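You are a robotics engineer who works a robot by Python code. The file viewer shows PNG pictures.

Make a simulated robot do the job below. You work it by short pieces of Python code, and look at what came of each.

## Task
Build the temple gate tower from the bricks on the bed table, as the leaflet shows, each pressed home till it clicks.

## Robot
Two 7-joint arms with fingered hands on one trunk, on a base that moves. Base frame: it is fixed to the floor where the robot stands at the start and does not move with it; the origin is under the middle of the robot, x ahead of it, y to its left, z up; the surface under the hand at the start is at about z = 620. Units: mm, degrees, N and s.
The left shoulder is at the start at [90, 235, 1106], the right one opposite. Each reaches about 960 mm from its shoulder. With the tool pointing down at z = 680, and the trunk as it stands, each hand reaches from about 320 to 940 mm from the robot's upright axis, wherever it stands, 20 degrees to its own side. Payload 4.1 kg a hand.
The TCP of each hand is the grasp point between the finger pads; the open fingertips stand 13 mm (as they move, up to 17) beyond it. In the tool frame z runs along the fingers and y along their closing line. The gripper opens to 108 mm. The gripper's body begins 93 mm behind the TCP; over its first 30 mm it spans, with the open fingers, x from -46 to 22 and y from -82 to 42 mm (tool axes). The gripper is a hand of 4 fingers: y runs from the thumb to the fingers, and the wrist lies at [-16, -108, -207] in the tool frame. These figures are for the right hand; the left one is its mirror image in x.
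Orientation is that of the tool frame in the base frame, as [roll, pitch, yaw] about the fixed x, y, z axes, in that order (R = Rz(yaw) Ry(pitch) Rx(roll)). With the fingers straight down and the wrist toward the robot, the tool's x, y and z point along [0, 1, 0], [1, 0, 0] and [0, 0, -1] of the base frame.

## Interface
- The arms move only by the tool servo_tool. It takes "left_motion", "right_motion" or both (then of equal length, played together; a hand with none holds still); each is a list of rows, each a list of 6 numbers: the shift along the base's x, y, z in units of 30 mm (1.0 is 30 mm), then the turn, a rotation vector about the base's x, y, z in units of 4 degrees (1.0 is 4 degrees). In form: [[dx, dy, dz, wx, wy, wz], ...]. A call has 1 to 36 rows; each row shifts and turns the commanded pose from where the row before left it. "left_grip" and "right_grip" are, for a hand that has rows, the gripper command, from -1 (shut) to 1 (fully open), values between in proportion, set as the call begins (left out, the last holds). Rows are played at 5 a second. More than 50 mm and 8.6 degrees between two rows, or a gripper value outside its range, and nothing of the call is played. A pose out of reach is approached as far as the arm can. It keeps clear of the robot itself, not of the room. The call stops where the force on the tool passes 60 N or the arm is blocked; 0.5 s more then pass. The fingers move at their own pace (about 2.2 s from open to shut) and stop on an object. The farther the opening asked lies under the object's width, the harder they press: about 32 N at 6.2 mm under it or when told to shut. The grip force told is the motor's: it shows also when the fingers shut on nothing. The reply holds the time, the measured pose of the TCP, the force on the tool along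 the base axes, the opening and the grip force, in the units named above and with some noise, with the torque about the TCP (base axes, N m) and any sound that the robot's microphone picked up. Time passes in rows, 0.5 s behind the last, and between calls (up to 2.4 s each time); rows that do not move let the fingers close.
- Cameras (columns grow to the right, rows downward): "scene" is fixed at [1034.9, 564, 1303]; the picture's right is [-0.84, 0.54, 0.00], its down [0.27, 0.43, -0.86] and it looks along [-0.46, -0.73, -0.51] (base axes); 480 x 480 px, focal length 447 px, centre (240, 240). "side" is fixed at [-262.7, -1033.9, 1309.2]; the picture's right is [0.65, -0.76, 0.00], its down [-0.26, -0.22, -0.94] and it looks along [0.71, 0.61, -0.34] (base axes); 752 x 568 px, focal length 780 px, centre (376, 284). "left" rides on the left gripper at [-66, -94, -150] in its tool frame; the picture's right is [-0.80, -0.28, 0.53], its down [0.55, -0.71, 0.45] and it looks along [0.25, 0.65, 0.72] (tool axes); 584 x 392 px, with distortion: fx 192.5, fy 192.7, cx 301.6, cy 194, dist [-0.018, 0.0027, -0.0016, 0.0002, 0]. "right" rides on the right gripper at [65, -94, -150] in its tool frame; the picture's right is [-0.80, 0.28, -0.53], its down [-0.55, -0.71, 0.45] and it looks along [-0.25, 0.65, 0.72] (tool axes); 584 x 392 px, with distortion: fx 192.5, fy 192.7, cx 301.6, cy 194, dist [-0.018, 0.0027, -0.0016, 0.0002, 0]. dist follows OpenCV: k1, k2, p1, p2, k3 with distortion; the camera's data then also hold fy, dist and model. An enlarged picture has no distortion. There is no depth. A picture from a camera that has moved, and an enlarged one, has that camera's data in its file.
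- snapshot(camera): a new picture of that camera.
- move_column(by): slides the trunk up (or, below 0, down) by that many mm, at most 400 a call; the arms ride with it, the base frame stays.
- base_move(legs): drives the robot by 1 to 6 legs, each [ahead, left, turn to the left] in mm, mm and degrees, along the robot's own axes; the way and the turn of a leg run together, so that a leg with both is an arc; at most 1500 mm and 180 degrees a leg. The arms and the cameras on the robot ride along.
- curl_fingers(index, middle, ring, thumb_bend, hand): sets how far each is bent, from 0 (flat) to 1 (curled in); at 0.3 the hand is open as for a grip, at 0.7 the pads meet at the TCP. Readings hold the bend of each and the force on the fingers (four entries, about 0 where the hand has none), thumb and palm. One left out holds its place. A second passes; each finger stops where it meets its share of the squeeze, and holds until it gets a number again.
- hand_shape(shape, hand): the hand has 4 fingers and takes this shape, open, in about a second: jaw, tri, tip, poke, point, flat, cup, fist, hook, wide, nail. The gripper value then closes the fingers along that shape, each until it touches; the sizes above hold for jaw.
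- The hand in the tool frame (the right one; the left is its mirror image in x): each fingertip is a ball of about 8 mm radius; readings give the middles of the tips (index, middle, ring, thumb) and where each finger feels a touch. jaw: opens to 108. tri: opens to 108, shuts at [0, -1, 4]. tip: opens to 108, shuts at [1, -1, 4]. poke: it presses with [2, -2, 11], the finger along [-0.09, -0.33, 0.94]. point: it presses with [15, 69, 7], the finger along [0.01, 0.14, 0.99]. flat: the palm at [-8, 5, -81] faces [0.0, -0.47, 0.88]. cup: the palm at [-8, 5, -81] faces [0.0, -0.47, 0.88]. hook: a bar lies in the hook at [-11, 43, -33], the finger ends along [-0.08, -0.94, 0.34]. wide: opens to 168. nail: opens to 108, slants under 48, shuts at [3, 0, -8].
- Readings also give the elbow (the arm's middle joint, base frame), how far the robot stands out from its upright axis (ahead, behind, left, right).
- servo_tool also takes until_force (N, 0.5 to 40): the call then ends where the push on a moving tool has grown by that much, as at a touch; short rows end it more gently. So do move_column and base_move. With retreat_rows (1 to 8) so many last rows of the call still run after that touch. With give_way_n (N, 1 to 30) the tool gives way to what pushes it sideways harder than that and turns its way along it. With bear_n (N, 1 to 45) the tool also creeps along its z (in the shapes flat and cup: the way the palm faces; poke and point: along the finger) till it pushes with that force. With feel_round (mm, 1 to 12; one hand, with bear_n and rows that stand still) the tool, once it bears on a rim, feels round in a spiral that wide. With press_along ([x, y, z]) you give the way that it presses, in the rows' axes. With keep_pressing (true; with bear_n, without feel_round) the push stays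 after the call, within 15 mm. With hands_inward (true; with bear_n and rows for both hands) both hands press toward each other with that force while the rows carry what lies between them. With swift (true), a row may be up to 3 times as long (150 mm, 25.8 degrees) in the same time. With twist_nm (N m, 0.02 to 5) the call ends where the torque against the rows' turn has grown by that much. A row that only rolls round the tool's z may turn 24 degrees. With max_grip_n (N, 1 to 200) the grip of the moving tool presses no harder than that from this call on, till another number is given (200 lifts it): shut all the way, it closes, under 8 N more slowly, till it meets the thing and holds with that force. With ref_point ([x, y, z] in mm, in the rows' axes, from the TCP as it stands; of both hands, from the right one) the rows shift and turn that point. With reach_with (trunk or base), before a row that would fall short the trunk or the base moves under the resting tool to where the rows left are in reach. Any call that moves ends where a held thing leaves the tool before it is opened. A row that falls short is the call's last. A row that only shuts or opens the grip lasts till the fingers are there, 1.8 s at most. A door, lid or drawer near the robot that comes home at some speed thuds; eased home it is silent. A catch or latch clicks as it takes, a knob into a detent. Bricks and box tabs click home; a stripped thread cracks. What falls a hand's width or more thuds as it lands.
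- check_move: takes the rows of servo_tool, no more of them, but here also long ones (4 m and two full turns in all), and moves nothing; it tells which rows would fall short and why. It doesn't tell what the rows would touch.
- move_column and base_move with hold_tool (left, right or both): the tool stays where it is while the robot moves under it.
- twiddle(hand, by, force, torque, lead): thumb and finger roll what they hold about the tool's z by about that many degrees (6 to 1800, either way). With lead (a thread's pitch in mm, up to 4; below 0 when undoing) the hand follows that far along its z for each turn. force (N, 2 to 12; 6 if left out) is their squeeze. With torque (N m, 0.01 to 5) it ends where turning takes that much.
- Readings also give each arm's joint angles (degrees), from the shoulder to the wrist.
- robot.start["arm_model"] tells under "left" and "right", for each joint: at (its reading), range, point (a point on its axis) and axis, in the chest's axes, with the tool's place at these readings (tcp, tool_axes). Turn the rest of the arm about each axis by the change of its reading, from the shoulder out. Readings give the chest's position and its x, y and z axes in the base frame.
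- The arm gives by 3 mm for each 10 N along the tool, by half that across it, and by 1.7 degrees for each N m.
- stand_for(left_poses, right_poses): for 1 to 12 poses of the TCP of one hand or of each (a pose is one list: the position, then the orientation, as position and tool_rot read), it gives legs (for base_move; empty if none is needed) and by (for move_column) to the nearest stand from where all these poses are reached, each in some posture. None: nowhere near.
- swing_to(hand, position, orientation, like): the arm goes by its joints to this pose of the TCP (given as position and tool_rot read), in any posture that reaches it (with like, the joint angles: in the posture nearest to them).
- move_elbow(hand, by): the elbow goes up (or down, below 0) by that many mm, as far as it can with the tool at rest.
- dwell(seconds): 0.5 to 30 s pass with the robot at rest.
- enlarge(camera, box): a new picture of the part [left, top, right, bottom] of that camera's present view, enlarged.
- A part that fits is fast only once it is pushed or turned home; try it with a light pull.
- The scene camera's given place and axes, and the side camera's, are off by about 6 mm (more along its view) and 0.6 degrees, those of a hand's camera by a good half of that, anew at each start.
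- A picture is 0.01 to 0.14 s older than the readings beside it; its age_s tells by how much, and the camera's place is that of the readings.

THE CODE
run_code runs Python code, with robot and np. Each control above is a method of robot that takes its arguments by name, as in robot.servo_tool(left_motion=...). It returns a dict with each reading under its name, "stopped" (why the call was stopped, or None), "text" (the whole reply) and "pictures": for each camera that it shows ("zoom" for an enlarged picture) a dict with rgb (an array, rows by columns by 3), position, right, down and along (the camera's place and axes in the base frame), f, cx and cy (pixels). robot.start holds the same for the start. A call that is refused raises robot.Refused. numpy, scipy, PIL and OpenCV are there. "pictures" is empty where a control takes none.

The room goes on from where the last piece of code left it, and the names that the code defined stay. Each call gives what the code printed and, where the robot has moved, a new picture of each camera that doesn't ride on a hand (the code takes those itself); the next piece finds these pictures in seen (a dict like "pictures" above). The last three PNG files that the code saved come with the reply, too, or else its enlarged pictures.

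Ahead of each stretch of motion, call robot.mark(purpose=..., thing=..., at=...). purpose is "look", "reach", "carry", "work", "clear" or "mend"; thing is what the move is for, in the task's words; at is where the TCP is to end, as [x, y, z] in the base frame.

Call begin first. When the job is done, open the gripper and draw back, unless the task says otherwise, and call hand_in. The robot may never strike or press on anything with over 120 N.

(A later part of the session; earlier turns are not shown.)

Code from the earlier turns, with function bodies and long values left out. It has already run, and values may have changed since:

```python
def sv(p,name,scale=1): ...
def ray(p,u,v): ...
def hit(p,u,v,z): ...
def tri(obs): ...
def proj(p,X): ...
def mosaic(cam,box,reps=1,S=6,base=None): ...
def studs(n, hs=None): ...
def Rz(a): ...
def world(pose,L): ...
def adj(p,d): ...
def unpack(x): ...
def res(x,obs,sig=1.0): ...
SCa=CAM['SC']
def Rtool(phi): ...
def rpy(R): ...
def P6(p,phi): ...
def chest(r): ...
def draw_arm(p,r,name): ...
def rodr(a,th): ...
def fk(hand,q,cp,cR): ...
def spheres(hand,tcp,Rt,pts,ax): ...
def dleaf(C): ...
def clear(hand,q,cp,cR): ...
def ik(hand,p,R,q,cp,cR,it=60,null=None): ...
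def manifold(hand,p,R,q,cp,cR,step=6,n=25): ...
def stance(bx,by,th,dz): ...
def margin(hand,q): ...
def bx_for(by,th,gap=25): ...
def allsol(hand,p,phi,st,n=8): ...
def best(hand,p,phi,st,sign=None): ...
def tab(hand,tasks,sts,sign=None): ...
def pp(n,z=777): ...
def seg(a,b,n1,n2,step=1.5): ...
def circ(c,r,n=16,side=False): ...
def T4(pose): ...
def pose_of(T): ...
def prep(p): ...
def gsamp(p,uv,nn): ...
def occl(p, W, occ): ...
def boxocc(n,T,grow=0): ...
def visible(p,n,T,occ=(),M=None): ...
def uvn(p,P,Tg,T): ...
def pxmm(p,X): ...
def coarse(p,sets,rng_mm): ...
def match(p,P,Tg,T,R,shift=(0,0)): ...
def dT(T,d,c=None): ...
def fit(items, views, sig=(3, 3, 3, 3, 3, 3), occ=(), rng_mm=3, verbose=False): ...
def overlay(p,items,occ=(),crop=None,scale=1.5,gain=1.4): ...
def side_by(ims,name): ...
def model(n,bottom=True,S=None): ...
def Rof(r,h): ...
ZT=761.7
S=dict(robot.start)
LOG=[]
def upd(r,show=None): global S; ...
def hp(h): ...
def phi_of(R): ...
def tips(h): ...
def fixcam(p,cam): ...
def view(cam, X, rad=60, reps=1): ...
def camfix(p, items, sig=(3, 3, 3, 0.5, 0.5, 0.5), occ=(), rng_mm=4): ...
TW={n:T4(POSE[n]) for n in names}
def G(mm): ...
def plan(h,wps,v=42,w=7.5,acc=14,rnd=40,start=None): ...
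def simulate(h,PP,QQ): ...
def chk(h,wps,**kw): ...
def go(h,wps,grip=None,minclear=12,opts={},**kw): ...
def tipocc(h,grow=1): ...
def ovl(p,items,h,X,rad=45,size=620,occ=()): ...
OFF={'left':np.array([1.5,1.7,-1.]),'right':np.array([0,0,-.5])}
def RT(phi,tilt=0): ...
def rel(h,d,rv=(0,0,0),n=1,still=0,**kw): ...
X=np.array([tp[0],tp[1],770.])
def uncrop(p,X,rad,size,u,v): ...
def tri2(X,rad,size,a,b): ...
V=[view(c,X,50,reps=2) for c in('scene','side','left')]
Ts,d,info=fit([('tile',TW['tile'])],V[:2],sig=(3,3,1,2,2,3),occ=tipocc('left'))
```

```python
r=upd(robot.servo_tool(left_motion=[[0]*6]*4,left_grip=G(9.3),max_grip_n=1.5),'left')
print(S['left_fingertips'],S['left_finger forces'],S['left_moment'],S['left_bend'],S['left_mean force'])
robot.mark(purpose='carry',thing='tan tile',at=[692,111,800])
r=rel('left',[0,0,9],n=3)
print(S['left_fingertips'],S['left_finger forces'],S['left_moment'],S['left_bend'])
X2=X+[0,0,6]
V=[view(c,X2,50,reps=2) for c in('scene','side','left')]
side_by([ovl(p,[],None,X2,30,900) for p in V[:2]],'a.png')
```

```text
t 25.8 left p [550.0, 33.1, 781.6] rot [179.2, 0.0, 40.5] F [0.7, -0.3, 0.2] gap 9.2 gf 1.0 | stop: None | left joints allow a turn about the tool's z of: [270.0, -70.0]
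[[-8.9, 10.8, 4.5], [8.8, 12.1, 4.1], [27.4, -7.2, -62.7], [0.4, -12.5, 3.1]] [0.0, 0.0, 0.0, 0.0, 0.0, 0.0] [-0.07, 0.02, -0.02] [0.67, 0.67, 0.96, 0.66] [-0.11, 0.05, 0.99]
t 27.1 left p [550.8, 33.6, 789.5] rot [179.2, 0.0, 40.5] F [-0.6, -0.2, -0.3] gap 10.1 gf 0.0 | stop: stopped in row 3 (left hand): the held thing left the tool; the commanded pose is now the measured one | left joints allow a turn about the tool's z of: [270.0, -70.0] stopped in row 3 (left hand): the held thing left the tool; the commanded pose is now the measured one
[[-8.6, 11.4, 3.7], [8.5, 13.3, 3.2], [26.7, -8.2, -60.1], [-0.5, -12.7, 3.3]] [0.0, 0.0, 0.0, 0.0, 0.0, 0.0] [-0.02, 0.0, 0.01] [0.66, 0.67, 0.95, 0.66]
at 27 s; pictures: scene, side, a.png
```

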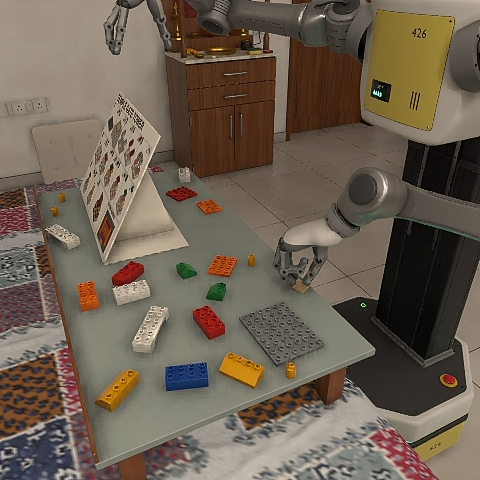

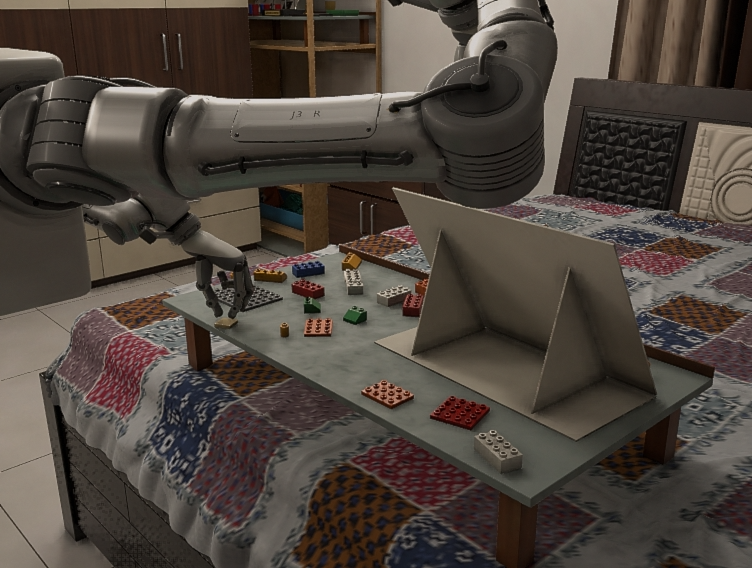

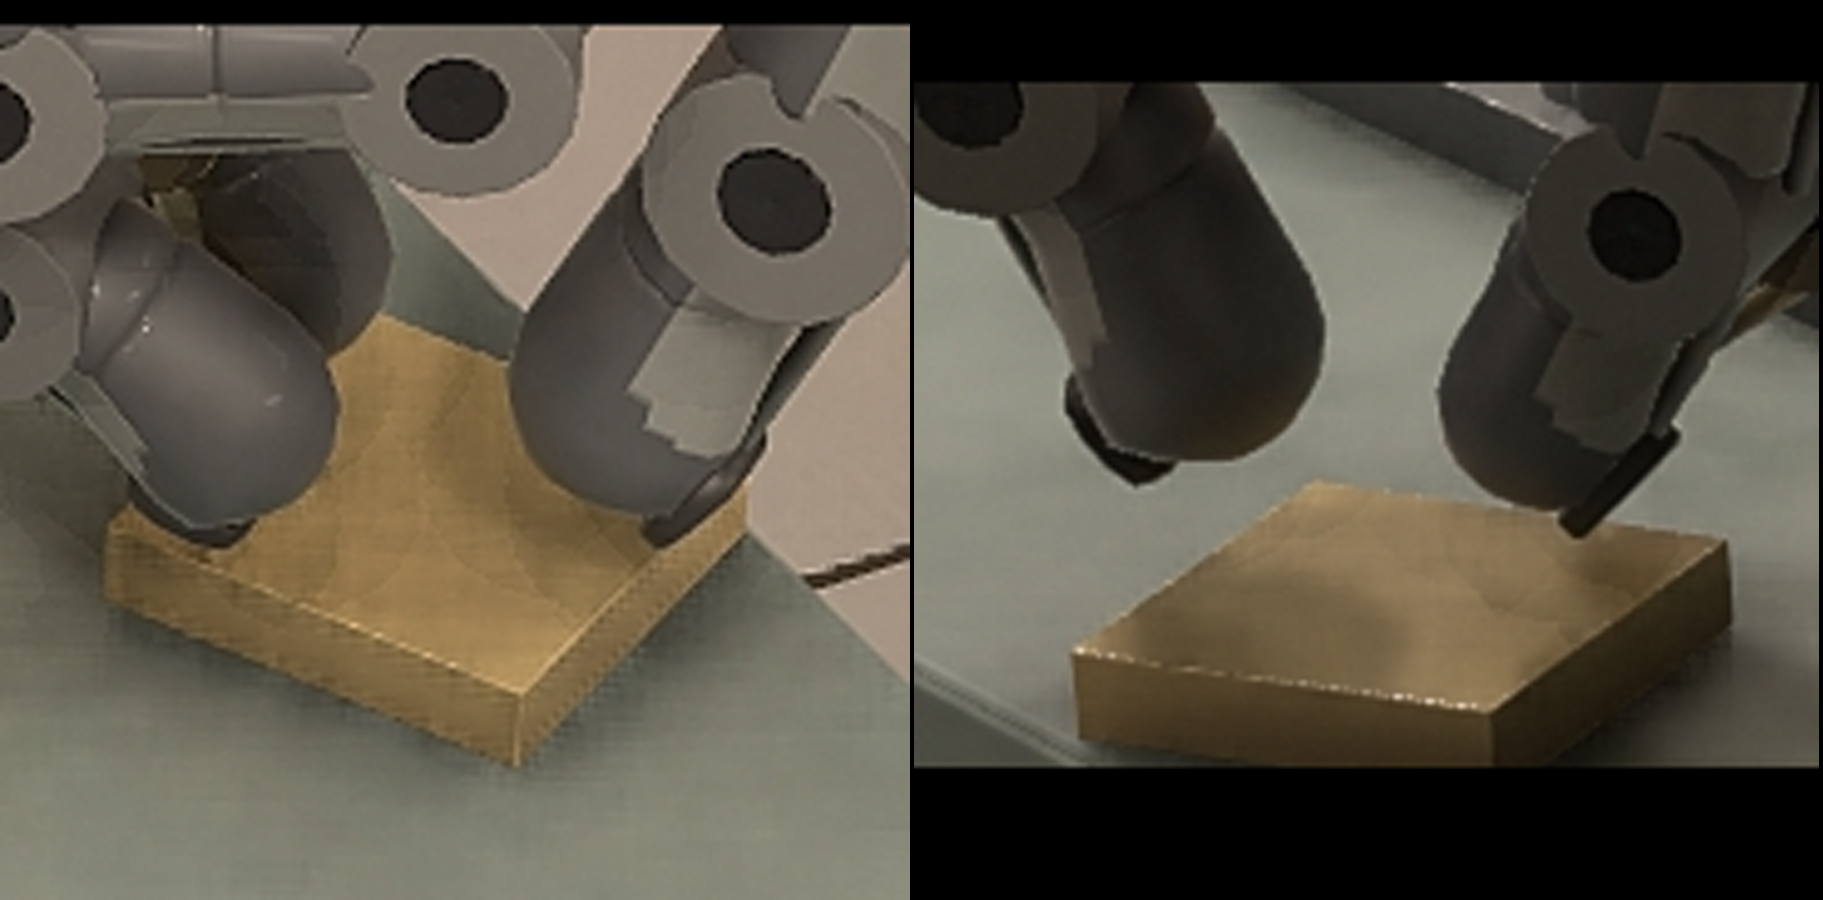

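```python
def findyaw(n,T,V,yaws,occ=(),rng_mm=6):
    best_=None
    for y in yaws:
        T0=T4([*T[:3,3],y]);Ts,d,info=fit([(n,T0)],V,sig=(6,6,.01,.01,.01,8),occ=occ,rng_mm=rng_mm)
        if best_ is None or info['inl']>best_[1]['inl']: best_=(Ts[0],info)
    return best_
T,info=findyaw('tile',TW['tile'],V[:2],range(95,125,4),tipocc('left'));print(pose_of(T),info)
TW['tile']=T;tp=pose_of(T);phi=tp[3]-180
robot.mark(purpose='mend',thing='tan tile',at=[tp[0],tp[1],776])
upd(robot.hand_shape(shape='nail',hand='left'),'left');print(S['left_fingertips'])
tgt=np.array([tp[0],tp[1],0])-OFF['left']
r=go('left',[((tgt[0],tgt[1],786),RT(phi,0))],grip=34,v=8,w=3,acc=4,opts=dict(max_grip_n=200));print(S['left_fingertips'])
X=np.array([tp[0],tp[1],778.])
V=[view(c,X,60,reps=1) for c in('scene','side','left')]
side_by([ovl(p,[('tile',T)],'left',X,42,900) for p in V[:2]],'a.png')
```

```text
[549.39  30.6  762.   110.88] {'n': 203, 'med': 0.09309589351011048, 'inl': 0.7035398230088495}
t 28.0 left p [550.7, 33.6, 789.5] rot [179.2, 0.0, 40.5] F [-0.4, 0.5, 0.8] gap 101.0 gf 0.0 | stop: None | 
[[-1.3, 57.0, 3.4], [10.3, -4.3, -49.8], [26.7, -8.2, -60.1], [6.9, -58.2, 2.8]]
t 30.4 left p [547.0, 29.6, 785.5] rot [-180.0, 0.1, 21.0] F [0.2, 0.6, -0.4] gap 34.1 gf 0.1 | stop: None | left joints allow a turn about the tool's z of: [250.0, -90.0]
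   err [ 0.89 -0.7   0.5 ] q [38.7, 67.0, -71.3, 134.1, 42.6, -42.9, 21.5] clear 118
[[-1.3, 23.0, -8.1], [10.3, -4.2, -50.9], [26.7, -8.2, -60.1], [1.2, -26.1, -8.7]]
at 30 s; pictures: scene, side, a.png
```

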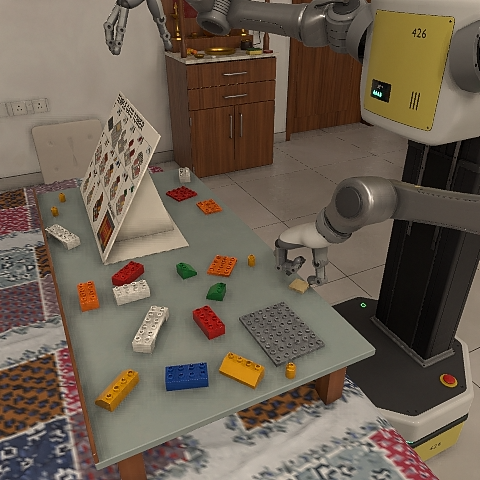

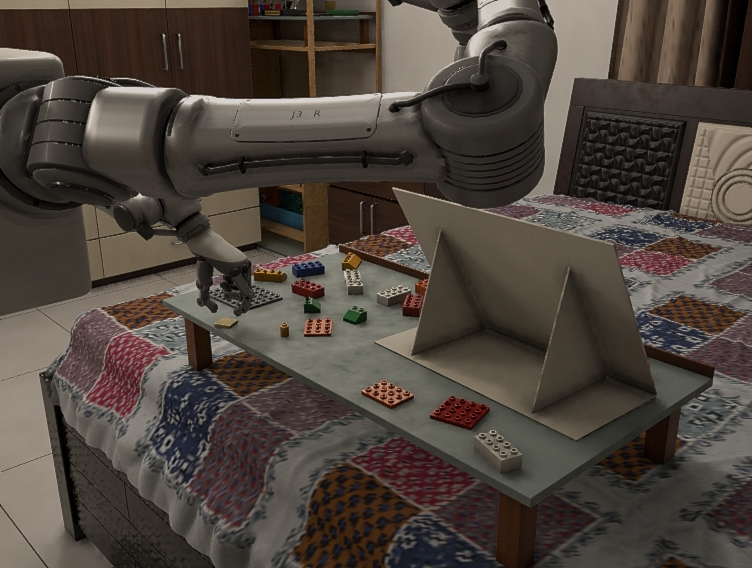

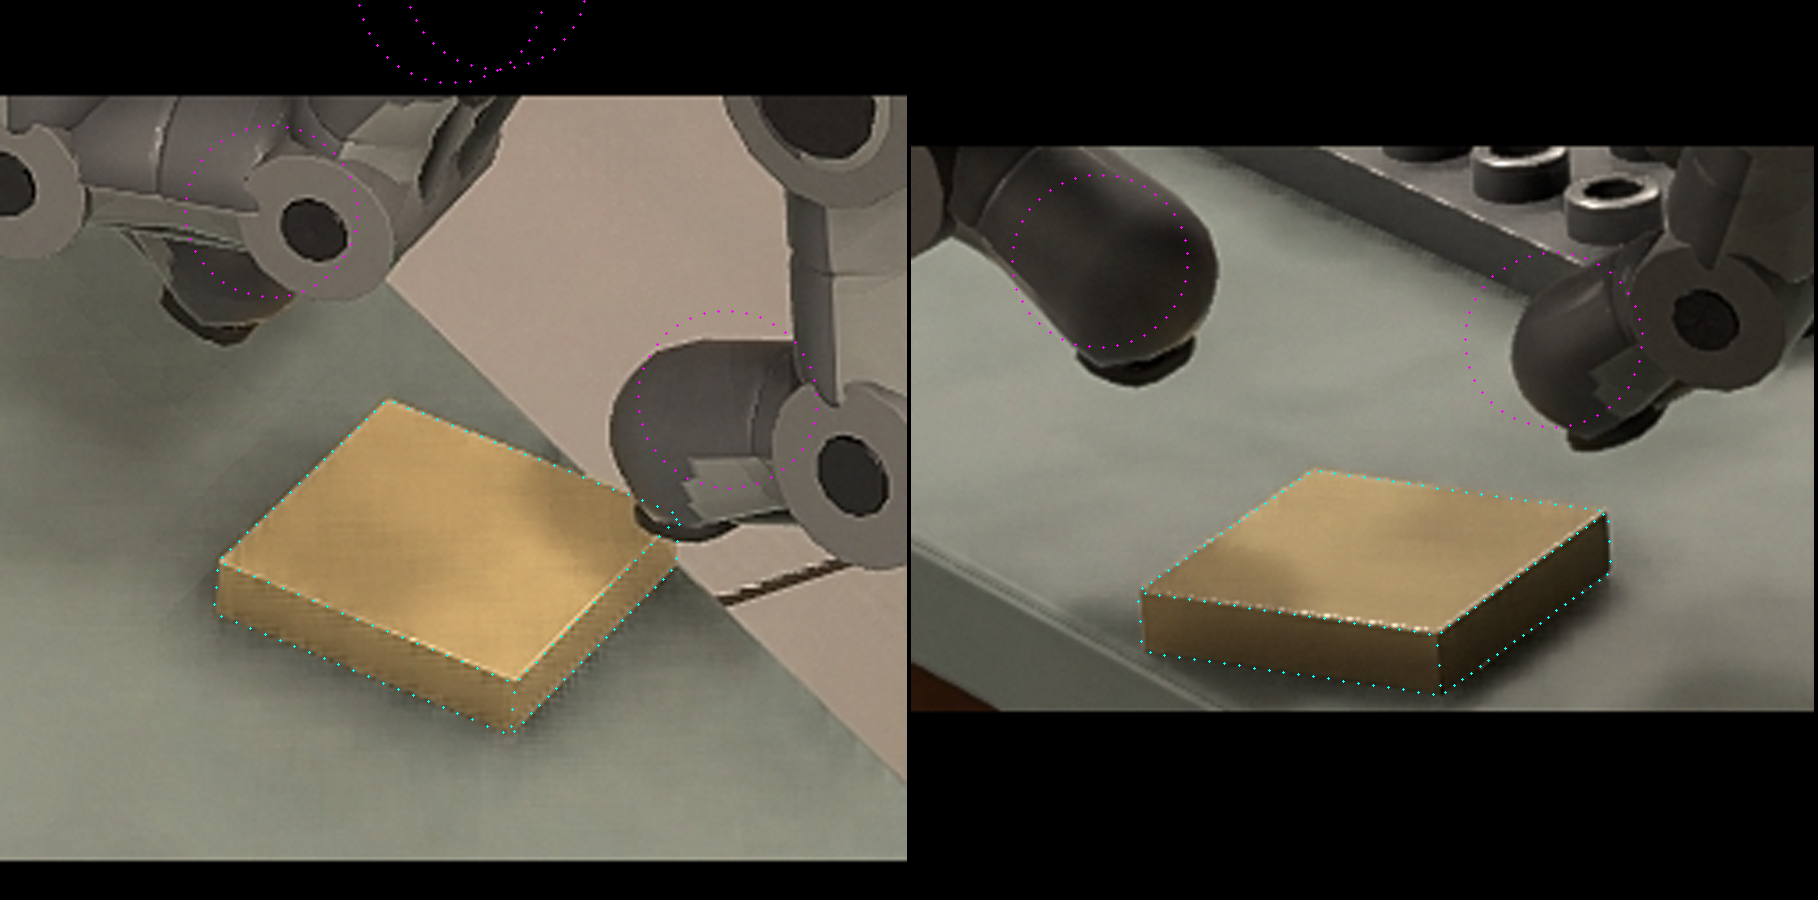

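```python
print([ (r['t'],r['left_mean force']) for r in LOG if 'left_mean force' in r])
P,e=tri2(X,42,900,(697,427),(219,270));print('thumb visual centre',P,e,'reported',tips('left')[3], 'in tile frame',(P-T[:3,3])@Rtool(phi))
p,R=hp('left');aim=tgt+Rtool(phi)@[0,1.2,0]
r=go('left',[((aim[0],aim[1],780),RT(phi,0)),((aim[0],aim[1],768),None)],grip=42,v=5,acc=2,rnd=2)
r=upd(robot.servo_tool(left_motion=[[0]*6]*5,bear_n=2),'left');print(S['left_fingertips'],S['left_moment'],S['left_mean force'])
X=np.array([tp[0],tp[1],770.])
V=[view(c,X,60,reps=1) for c in('scene','side','left')]
side_by([ovl(p,[('tile',T)],None,X,36,620) for p in V],'a.png')
```

```text
[(11.1, [-0.14, 0.23, 4.45]), (12.6, [0.11, -0.17, 2.17]), (21.8, [-0.14, 0.06, 4.63]), (23.1, [0.04, 0.01, 0.83]), (24.9, [-0.21, -0.13, 1.26]), (25.8, [-0.11, 0.05, 0.99])]
thumb visual centre [542.04  54.3  792.32] 0.02 reported [538.78  54.4  794.2 ] in tile frame [  1.59 -24.76 -30.32]
t 31.8 left p [549.4, 27.1, 768.1] rot [-180.0, 0.1, 21.0] F [0.0, -1.1, 0.5] gap 41.0 gf 0.0 | stop: None | left joints allow a turn about the tool's z of: [250.0, -120.0]
   err [-1.09  0.68 -0.1 ] q [37.4, 65.4, -71.8, 132.0, 41.0, -42.1, 20.9] clear 101
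t 33.0 left p [549.4, 26.5, 765.3] rot [179.9, 0.1, 21.0] F [0.7, -0.3, 0.6] gap 41.7 gf 0.0 | stop: None | left joints allow a turn about the tool's z of: [250.0, -120.0]
[[-0.1, 28.7, -7.2], [10.3, -4.2, -50.9], [26.7, -8.2, -60.1], [1.1, -28.4, -9.2]] [-0.01, 0.01, -0.02] [0.19, 0.02, 0.05]
at 33 s; pictures: scene, side, a.png
```

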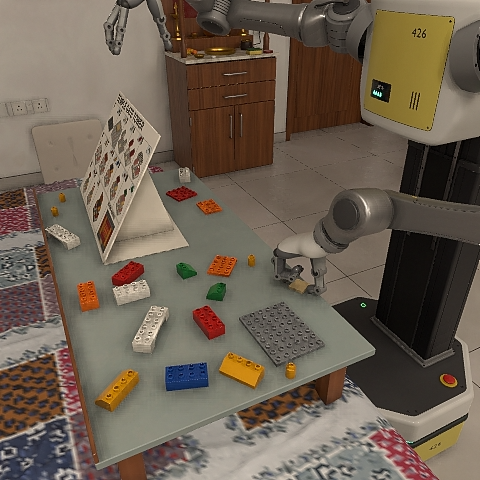

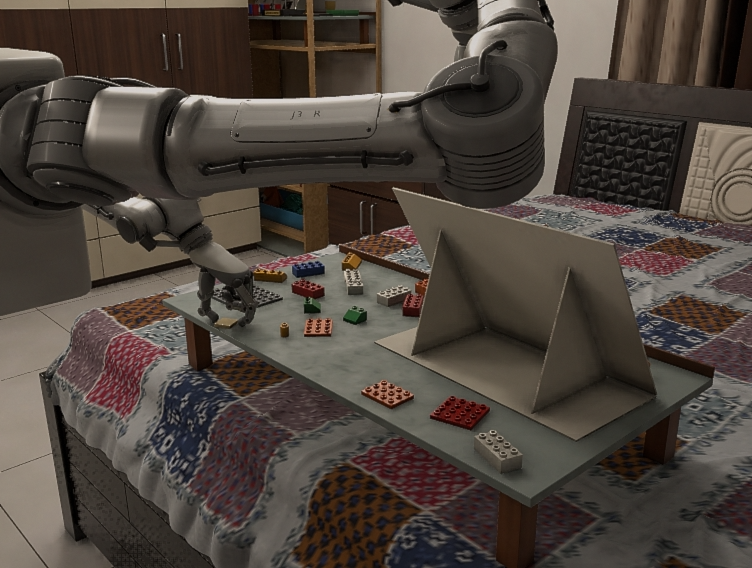

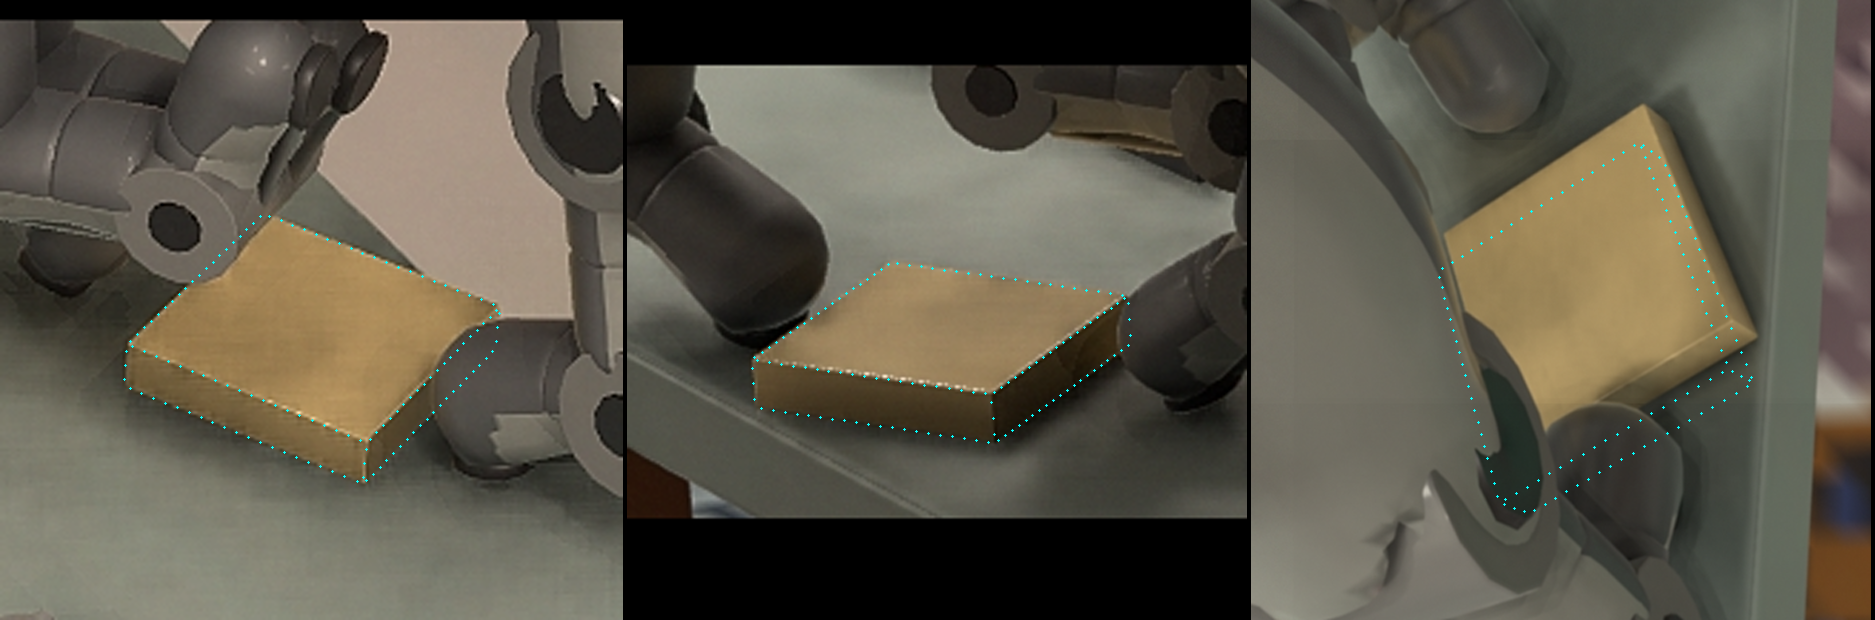

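```python
d=Rtool(phi)@[-2,-2.3,0]
r=upd(robot.servo_tool(left_motion=[list(d/30)+[0,0,0]]+[[0]*6]*7,bear_n=3),'left');print(S['left_fingertips'],S['left_moment'],S['left_mean force'])
r=upd(robot.servo_tool(left_motion=[[0]*6]*7,bear_n=3,left_grip=G(20),max_grip_n=4),'left');print(S['left_fingertips'],S['left_moment'],S['left_mean force'],S['left_finger forces'])
print([l for l in r['text'].split('\n') if 'touch' in l or 'feel' in l])
V=[view(c,X,50,reps=2) for c in('scene','side','left')]
Ts,d,info=fit([('tile',TW['tile'])],V[:2],sig=(3,3,1,2,2,3),occ=tipocc('left'));print(d,info)
side_by([ovl(p,[],None,X,32,620) for p in V],'a.png')
```

```text
t 34.8 left p [547.0, 27.5, 765.1] rot [179.9, 0.1, 21.0] F [0.2, -0.7, 3.1] gap 42.3 gf 0.1 | stop: None | left joints allow a turn about the tool's z of: [260.0, -120.0]
[[0.6, 29.0, -7.7], [10.3, -4.2, -50.9], [26.7, -8.2, -60.1], [1.1, -28.4, -9.2]] [-0.01, 0.03, 0.01] [0.45, -0.29, 3.18]
t 36.7 left p [547.0, 27.1, 765.8] rot [-180.0, 0.1, 21.0] F [0.9, -0.6, 2.4] gap 20.5 gf 3.9 | stop: None | left joints allow a turn about the tool's z of: [260.0, -120.0]
[[-2.3, 17.5, -8.4], [8.9, -2.9, -59.2], [27.4, -5.9, -67.0], [-0.7, -14.9, -9.5]] [0.04, 0.04, 0.02] [0.41, -0.12, 3.78] [0.3, 0.0, 0.0, 0.1, 0.5, 0.0]
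['left_touch: [-, -, -, [-4.1, -14.1, -2.6]]']
[-0.21  1.04 -0.06 -0.23  0.25  2.25] {'n': 157, 'med': 0.08859064224095509, 'inl': 0.6545454545454545}
at 37 s; pictures: scene, side, a.png
```

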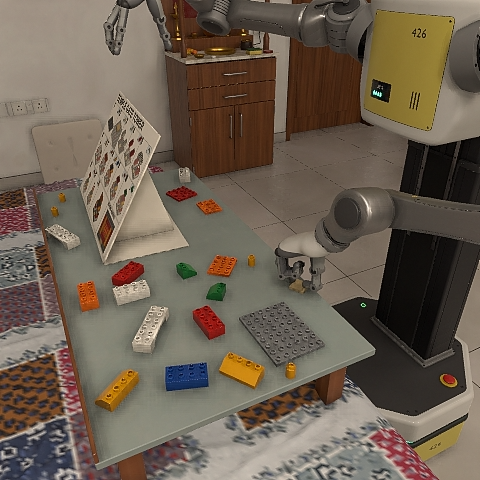

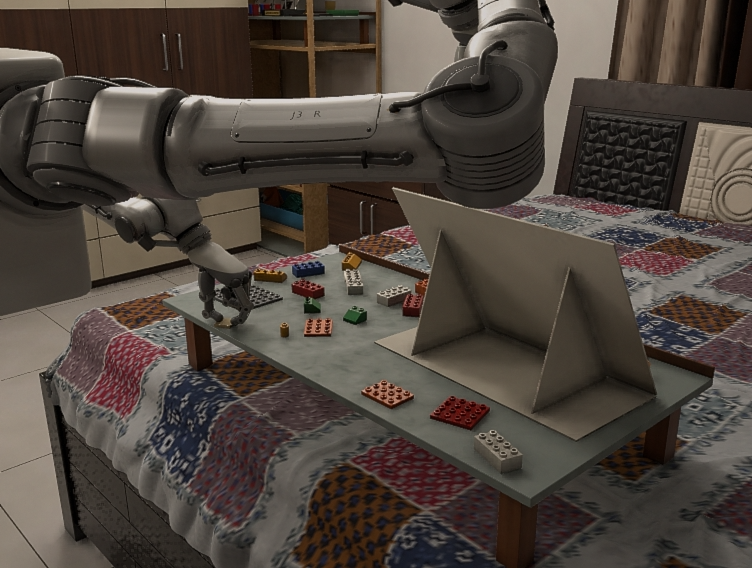

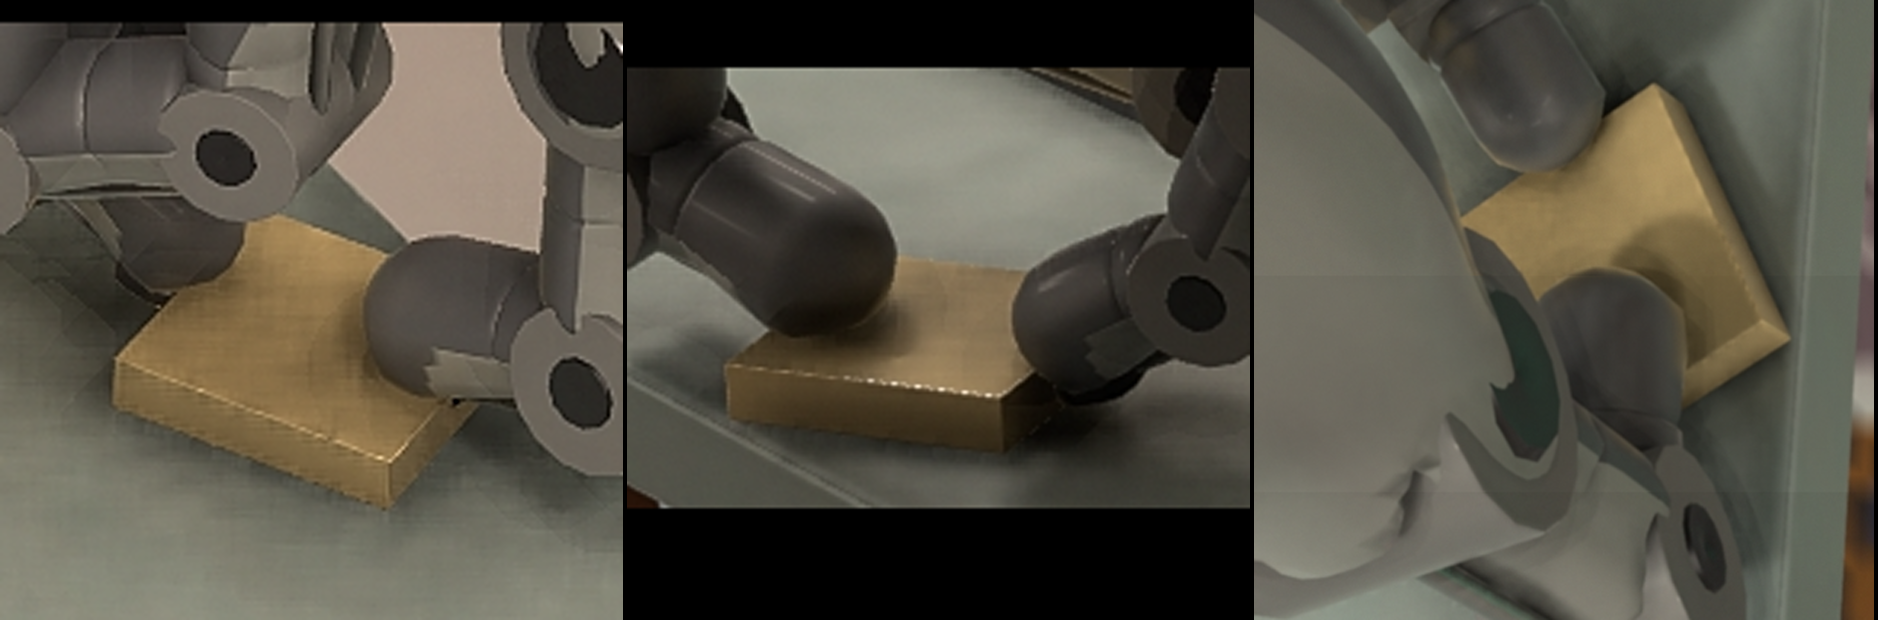

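```python
robot.mark(purpose='carry',thing='tan tile',at=[692,111,790])
r=rel('left',[0,0,14],n=3)
print(S['left_fingertips'],S['left_finger forces'],S['left_moment'],S['left_bend']);print([l for l in r['text'].split('\n') if 'touch' in l or 'feel' in l])
X2=X+[0,0,9]
V=[view(c,X2,50,reps=2) for c in('scene','side','left')]
side_by([ovl(p,[],None,X2,32,620) for p in V],'a.png')
```

```text
t 37.8 left p [546.9, 28.0, 774.5] rot [179.9, 0.1, 21.0] F [0.3, -0.5, 0.1] gap 18.5 gf 0.0 | stop: stopped in row 3 (left hand): the held thing left the tool; the commanded pose is now the measured one | left joints allow a turn about the tool's z of: [260.0, -120.0] stopped in row 3 (left hand): the held thing left the tool; the commanded pose is now the measured one
[[-1.8, 16.7, -6.4], [8.7, -3.8, -51.1], [27.2, -6.1, -59.2], [0.2, -17.9, -9.0]] [0.1, 0.0, 0.0, 0.0, 0.1, 0.0] [-0.02, 0.02, 0.0] [0.71, 0.93, 0.95, 0.28]
[]
at 38 s; pictures: scene, side, a.png
```

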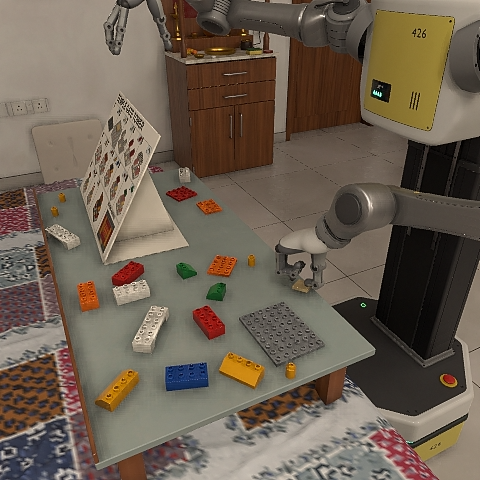

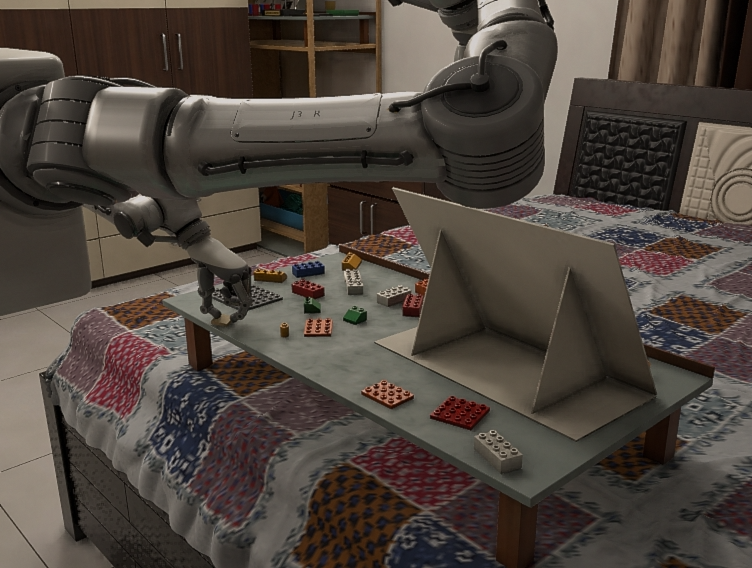

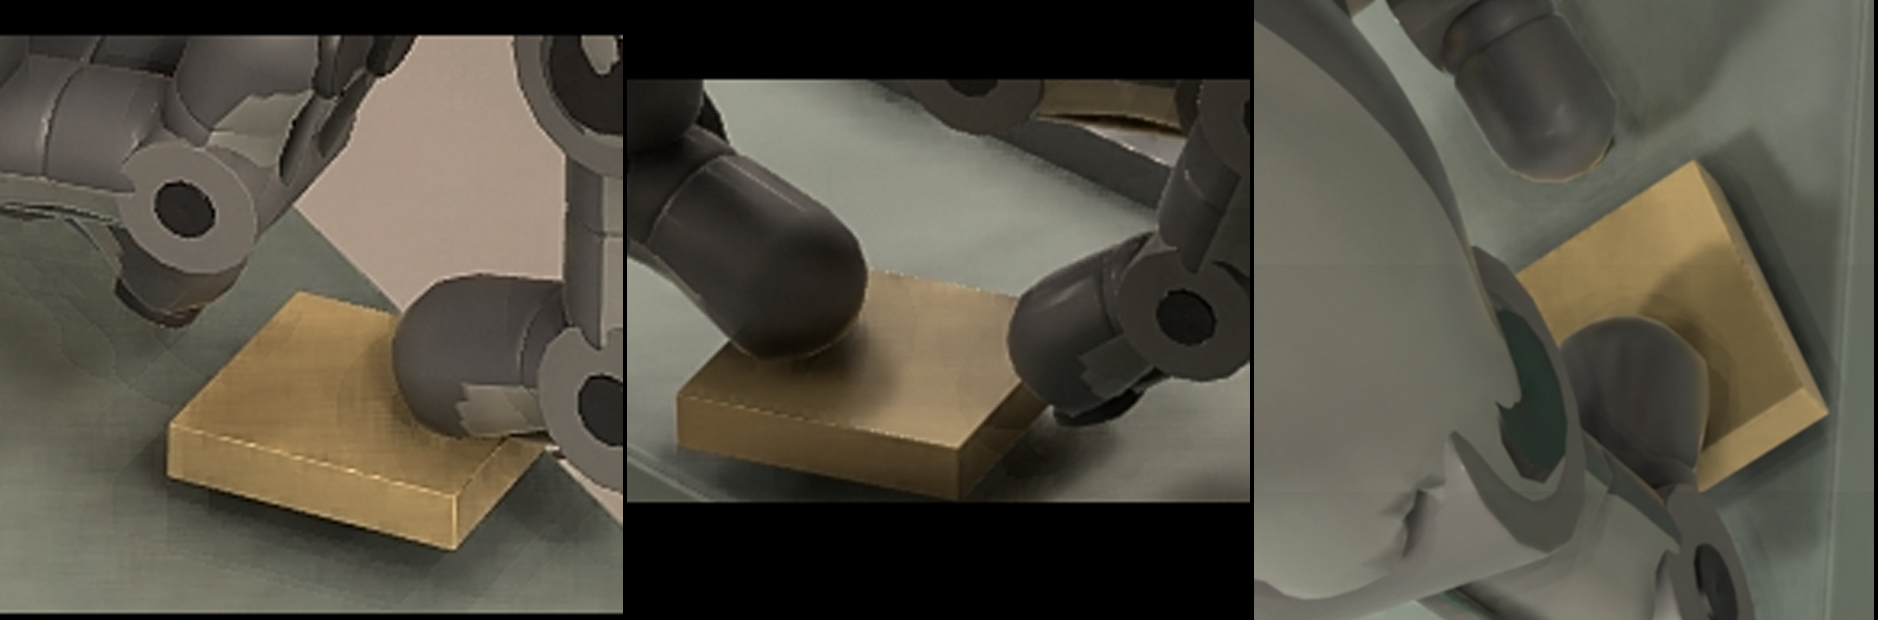

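```python
T0=TW['tile'].copy();T0[:3,3]+=Rtool(phi)@[0,-4,-5]
Ts,d,info=fit([('tile',T0)],V[:2],sig=(4,4,4,8,8,8),occ=tipocc('left',2),rng_mm=5);print(d,info,(Ts[0][:3,3]-hp('left')[0]-OFF['left'])@hp('left')[1])
robot.mark(purpose='mend',thing='tan tile',at=[546,30,765])
r=upd(robot.servo_tool(left_motion=[[0,0,-3/30,0,0,0]]*3+[[0]*6]*4,bear_n=3),'left');print(S['left_fingertips'],S['left_moment'],S['left_finger forces'],S.get('left_touch'))
V=[view(c,X,50,reps=2) for c in('scene','side','left')]
T0=TW['tile'].copy();T0[:3,3]+=Rtool(phi)@[0,-4,0]
Ts,d,info=fit([('tile',T0)],V[:2],sig=(4,4,1,4,4,8),occ=tipocc('left',2),rng_mm=5);print(d,info,(Ts[0][:3,3]-hp('left')[0]-OFF['left'])@hp('left')[1])
side_by([ovl(p,[('tile',Ts[0])],None,X,32,620) for p in V],'a.png')
```

```text
[ 0.65  3.79 -2.25  2.29  3.1  -0.47] {'n': 128, 'med': 0.1408263311333655, 'inl': 0.4519774011299435} [ 3.24 -7.82  9.43]
t 39.4 left p [547.9, 28.4, 767.2] rot [-179.9, 0.1, 21.0] F [-0.6, -0.2, 3.5] gap 19.6 gf 0.0 | stop: None | left joints allow a turn about the tool's z of: [260.0, -120.0]
[[-2.2, 17.5, -7.0], [8.7, -3.8, -51.1], [27.2, -6.1, -59.2], [0.5, -19.3, -8.8]] [0.05, 0.05, 0.02] [0.1, 0.0, 0.1, 0.0, 0.8, 0.0] [None, None, None, [-2.4, -19.3, -2.5]]
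[ 0.49  3.35 -0.12 -0.4   0.13  2.23] {'n': 159, 'med': 0.08971195863327766, 'inl': 0.7730061349693251} [ 1.84 -7.42  5.02]
at 39 s; pictures: scene, side, a.png
```

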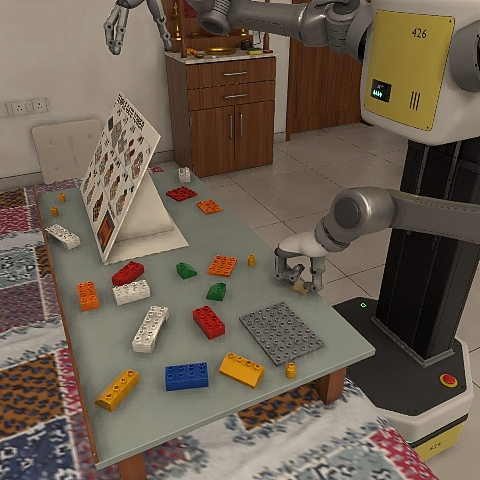

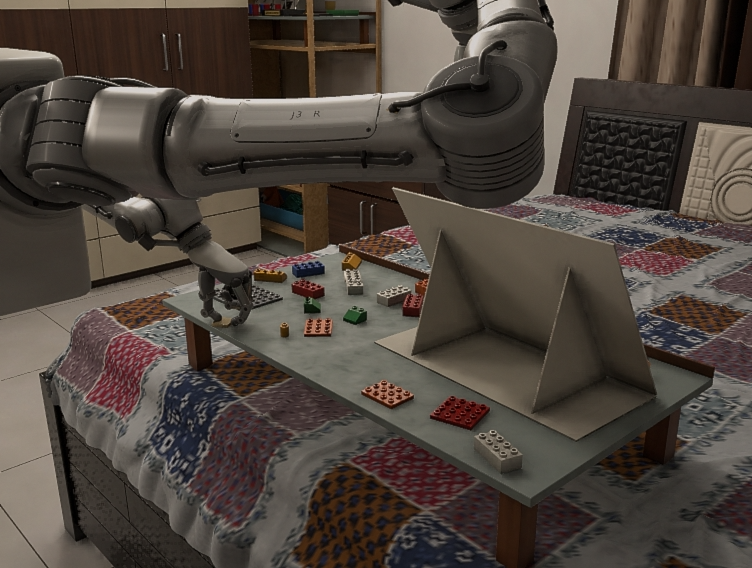

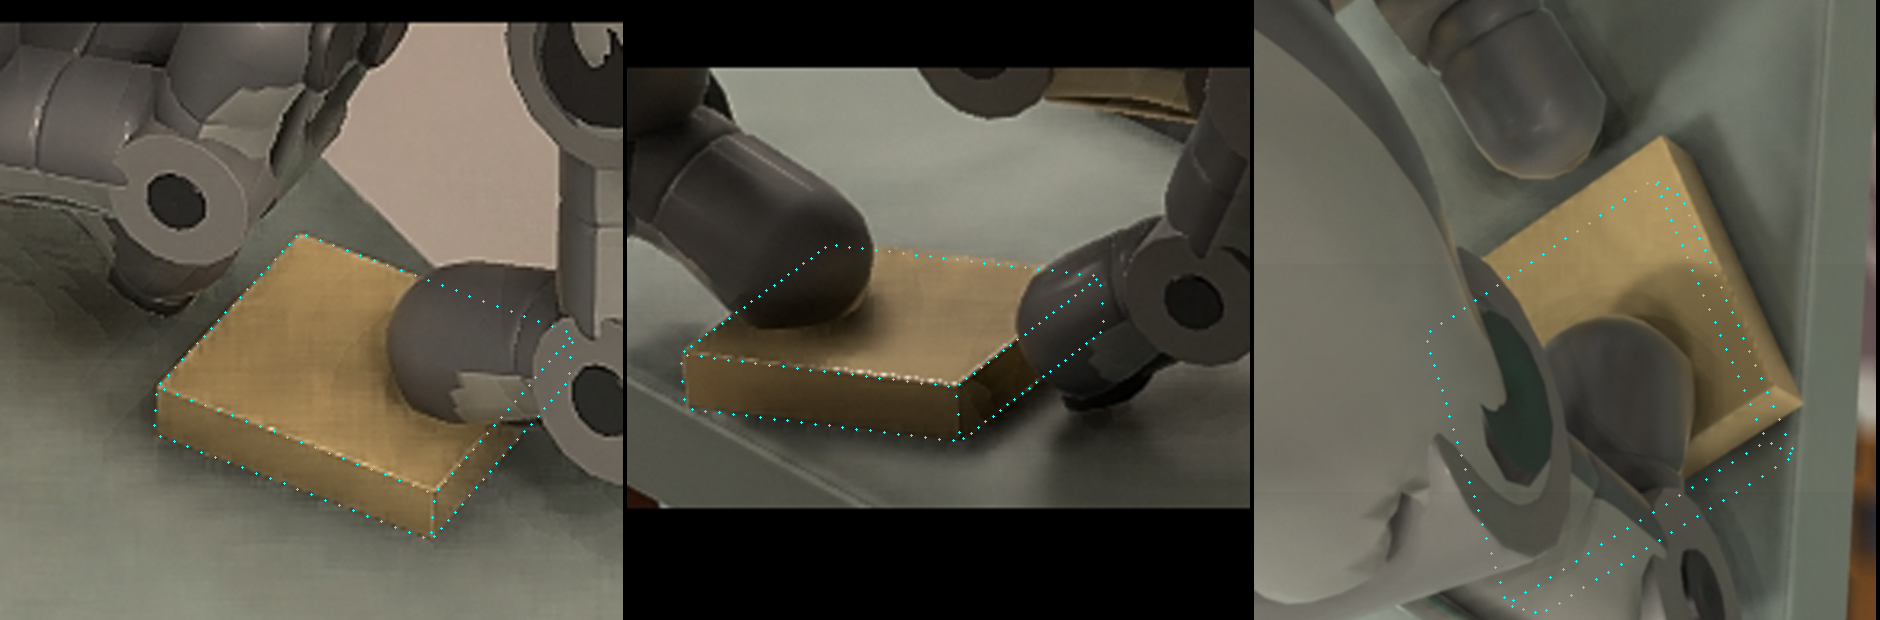

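```python
Tprev=Ts[0]
d=Rtool(phi)@[.5,-5.2,0]
r=upd(robot.servo_tool(left_motion=[list(d/30/3)+[0,0,0]]*3+[[0]*6]*4,bear_n=3,left_grip=G(8.5),max_grip_n=5),'left');print(S['left_fingertips'],S['left_moment'],S['left_finger forces'],r.get('left_touch'))
V=[view(c,X,50,reps=2) for c in('scene','side','left')]
Ts,d,info=fit([('tile',Tprev)],V[:2],sig=(4,4,1,4,4,8),occ=tipocc('left',2),rng_mm=5);print(d,info,(Ts[0][:3,3]-hp('left')[0]-OFF['left'])@hp('left')[1])
side_by([ovl(p,[('tile',Ts[0])],None,X,32,620) for p in V],'a.png')
```

```text
t 41.5 left p [545.3, 33.2, 766.0] rot [-180.0, 0.1, 21.0] F [-1.1, 1.3, 6.0] gap 9.7 gf 0.0 | stop: stopped in row 7 (left hand): the held thing left the tool; the commanded pose is now the measured one | left joints allow a turn about the tool's z of: [250.0, -120.0] stopped in row 7 (left hand): the held thing left the tool; the commanded pose is now the measured one
[[-3.1, 12.6, -6.8], [8.7, -3.8, -51.1], [27.1, -8.7, -59.8], [-0.5, -13.1, -8.6]] [0.05, 0.05, -0.01] [0.1, 0.0, 0.0, 0.0, 0.1, 0.0] None
[-2.82  0.64  0.28 -0.51 -0.54  1.15] {'n': 83, 'med': 0.18021495454617834, 'inl': 0.30612244897959184} [ 0.14 -3.62  3.53]
at 42 s; pictures: scene, side, a.png
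```

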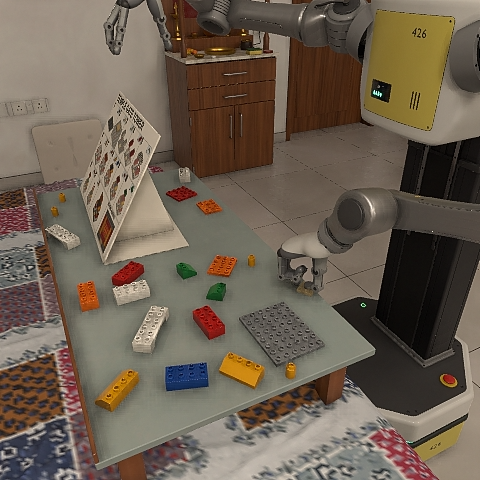

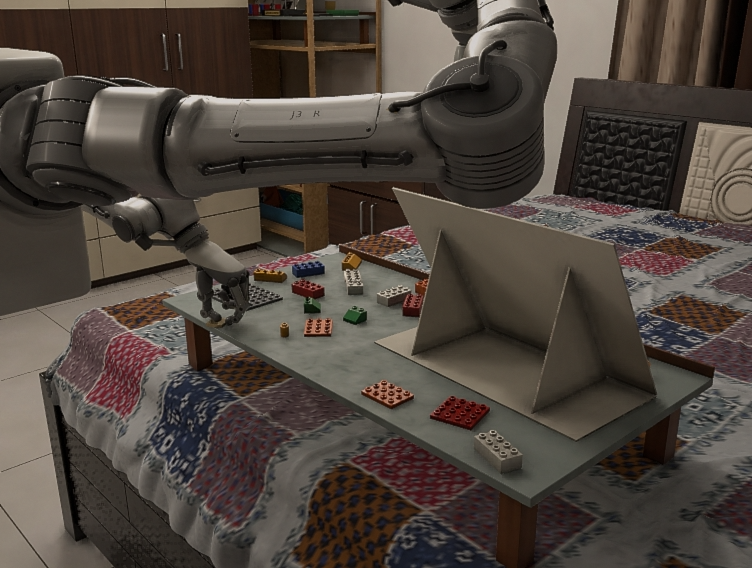

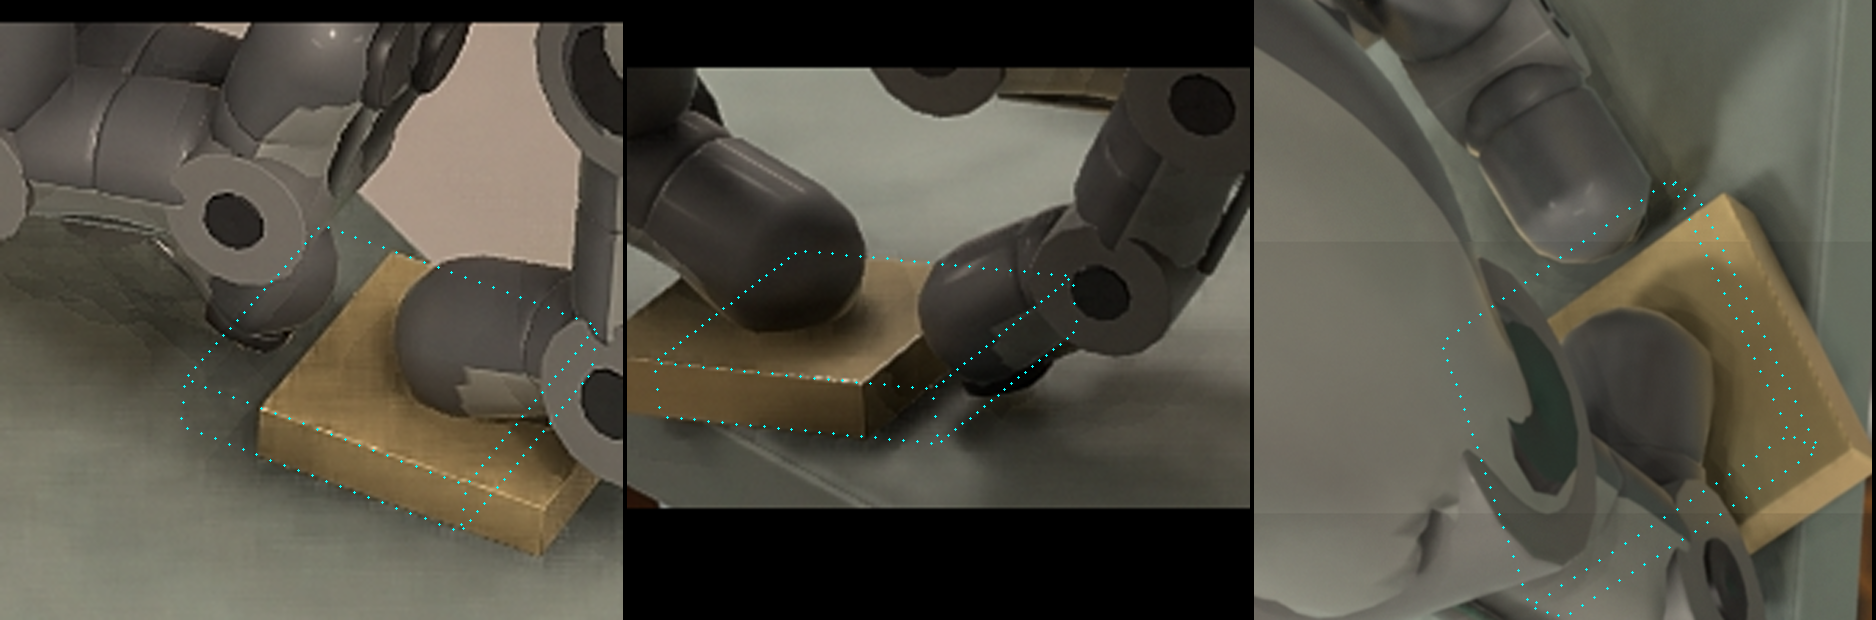

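```python
Xc=np.array([544,45,770.]);V=[view(c,Xc,55,reps=2) for c in('scene','side','left')]
T0=Tprev.copy();T0[:3,3]+=Rtool(phi)@[-1,-11,0]
Ts,d,info=fit([('tile',T0)],V[:2],sig=(4,4,2,5,5,8),occ=tipocc('left',2),rng_mm=5);print(pose_of(Ts[0]),d,info,(Ts[0][:3,3]-hp('left')[0]-OFF['left'])@hp('left')[1])
Ts,d,info=fit([('tile',Ts[0])],V[:2],sig=(4,4,2,5,5,8),occ=tipocc('left',2),rng_mm=2);print(pose_of(Ts[0]),Ts[0][:3,2],info)
side_by([ovl(p,[('tile',Ts[0])],'left',Xc,36,900) for p in V[:2]],'a.png')
```

```text
[541.98  45.77 761.91 114.72] [-1.62 -1.85  0.02  0.25  0.15  1.6 ] {'n': 163, 'med': 0.08769465382482168, 'inl': 0.6203208556149733} [ -0.6  -11.87   3.79]
[541.98  45.76 761.91 114.73] [0. 0. 1.] {'n': 162, 'med': 0.08666480420806646, 'inl': 0.6170212765957447}
at 42 s; pictures: a.png
```

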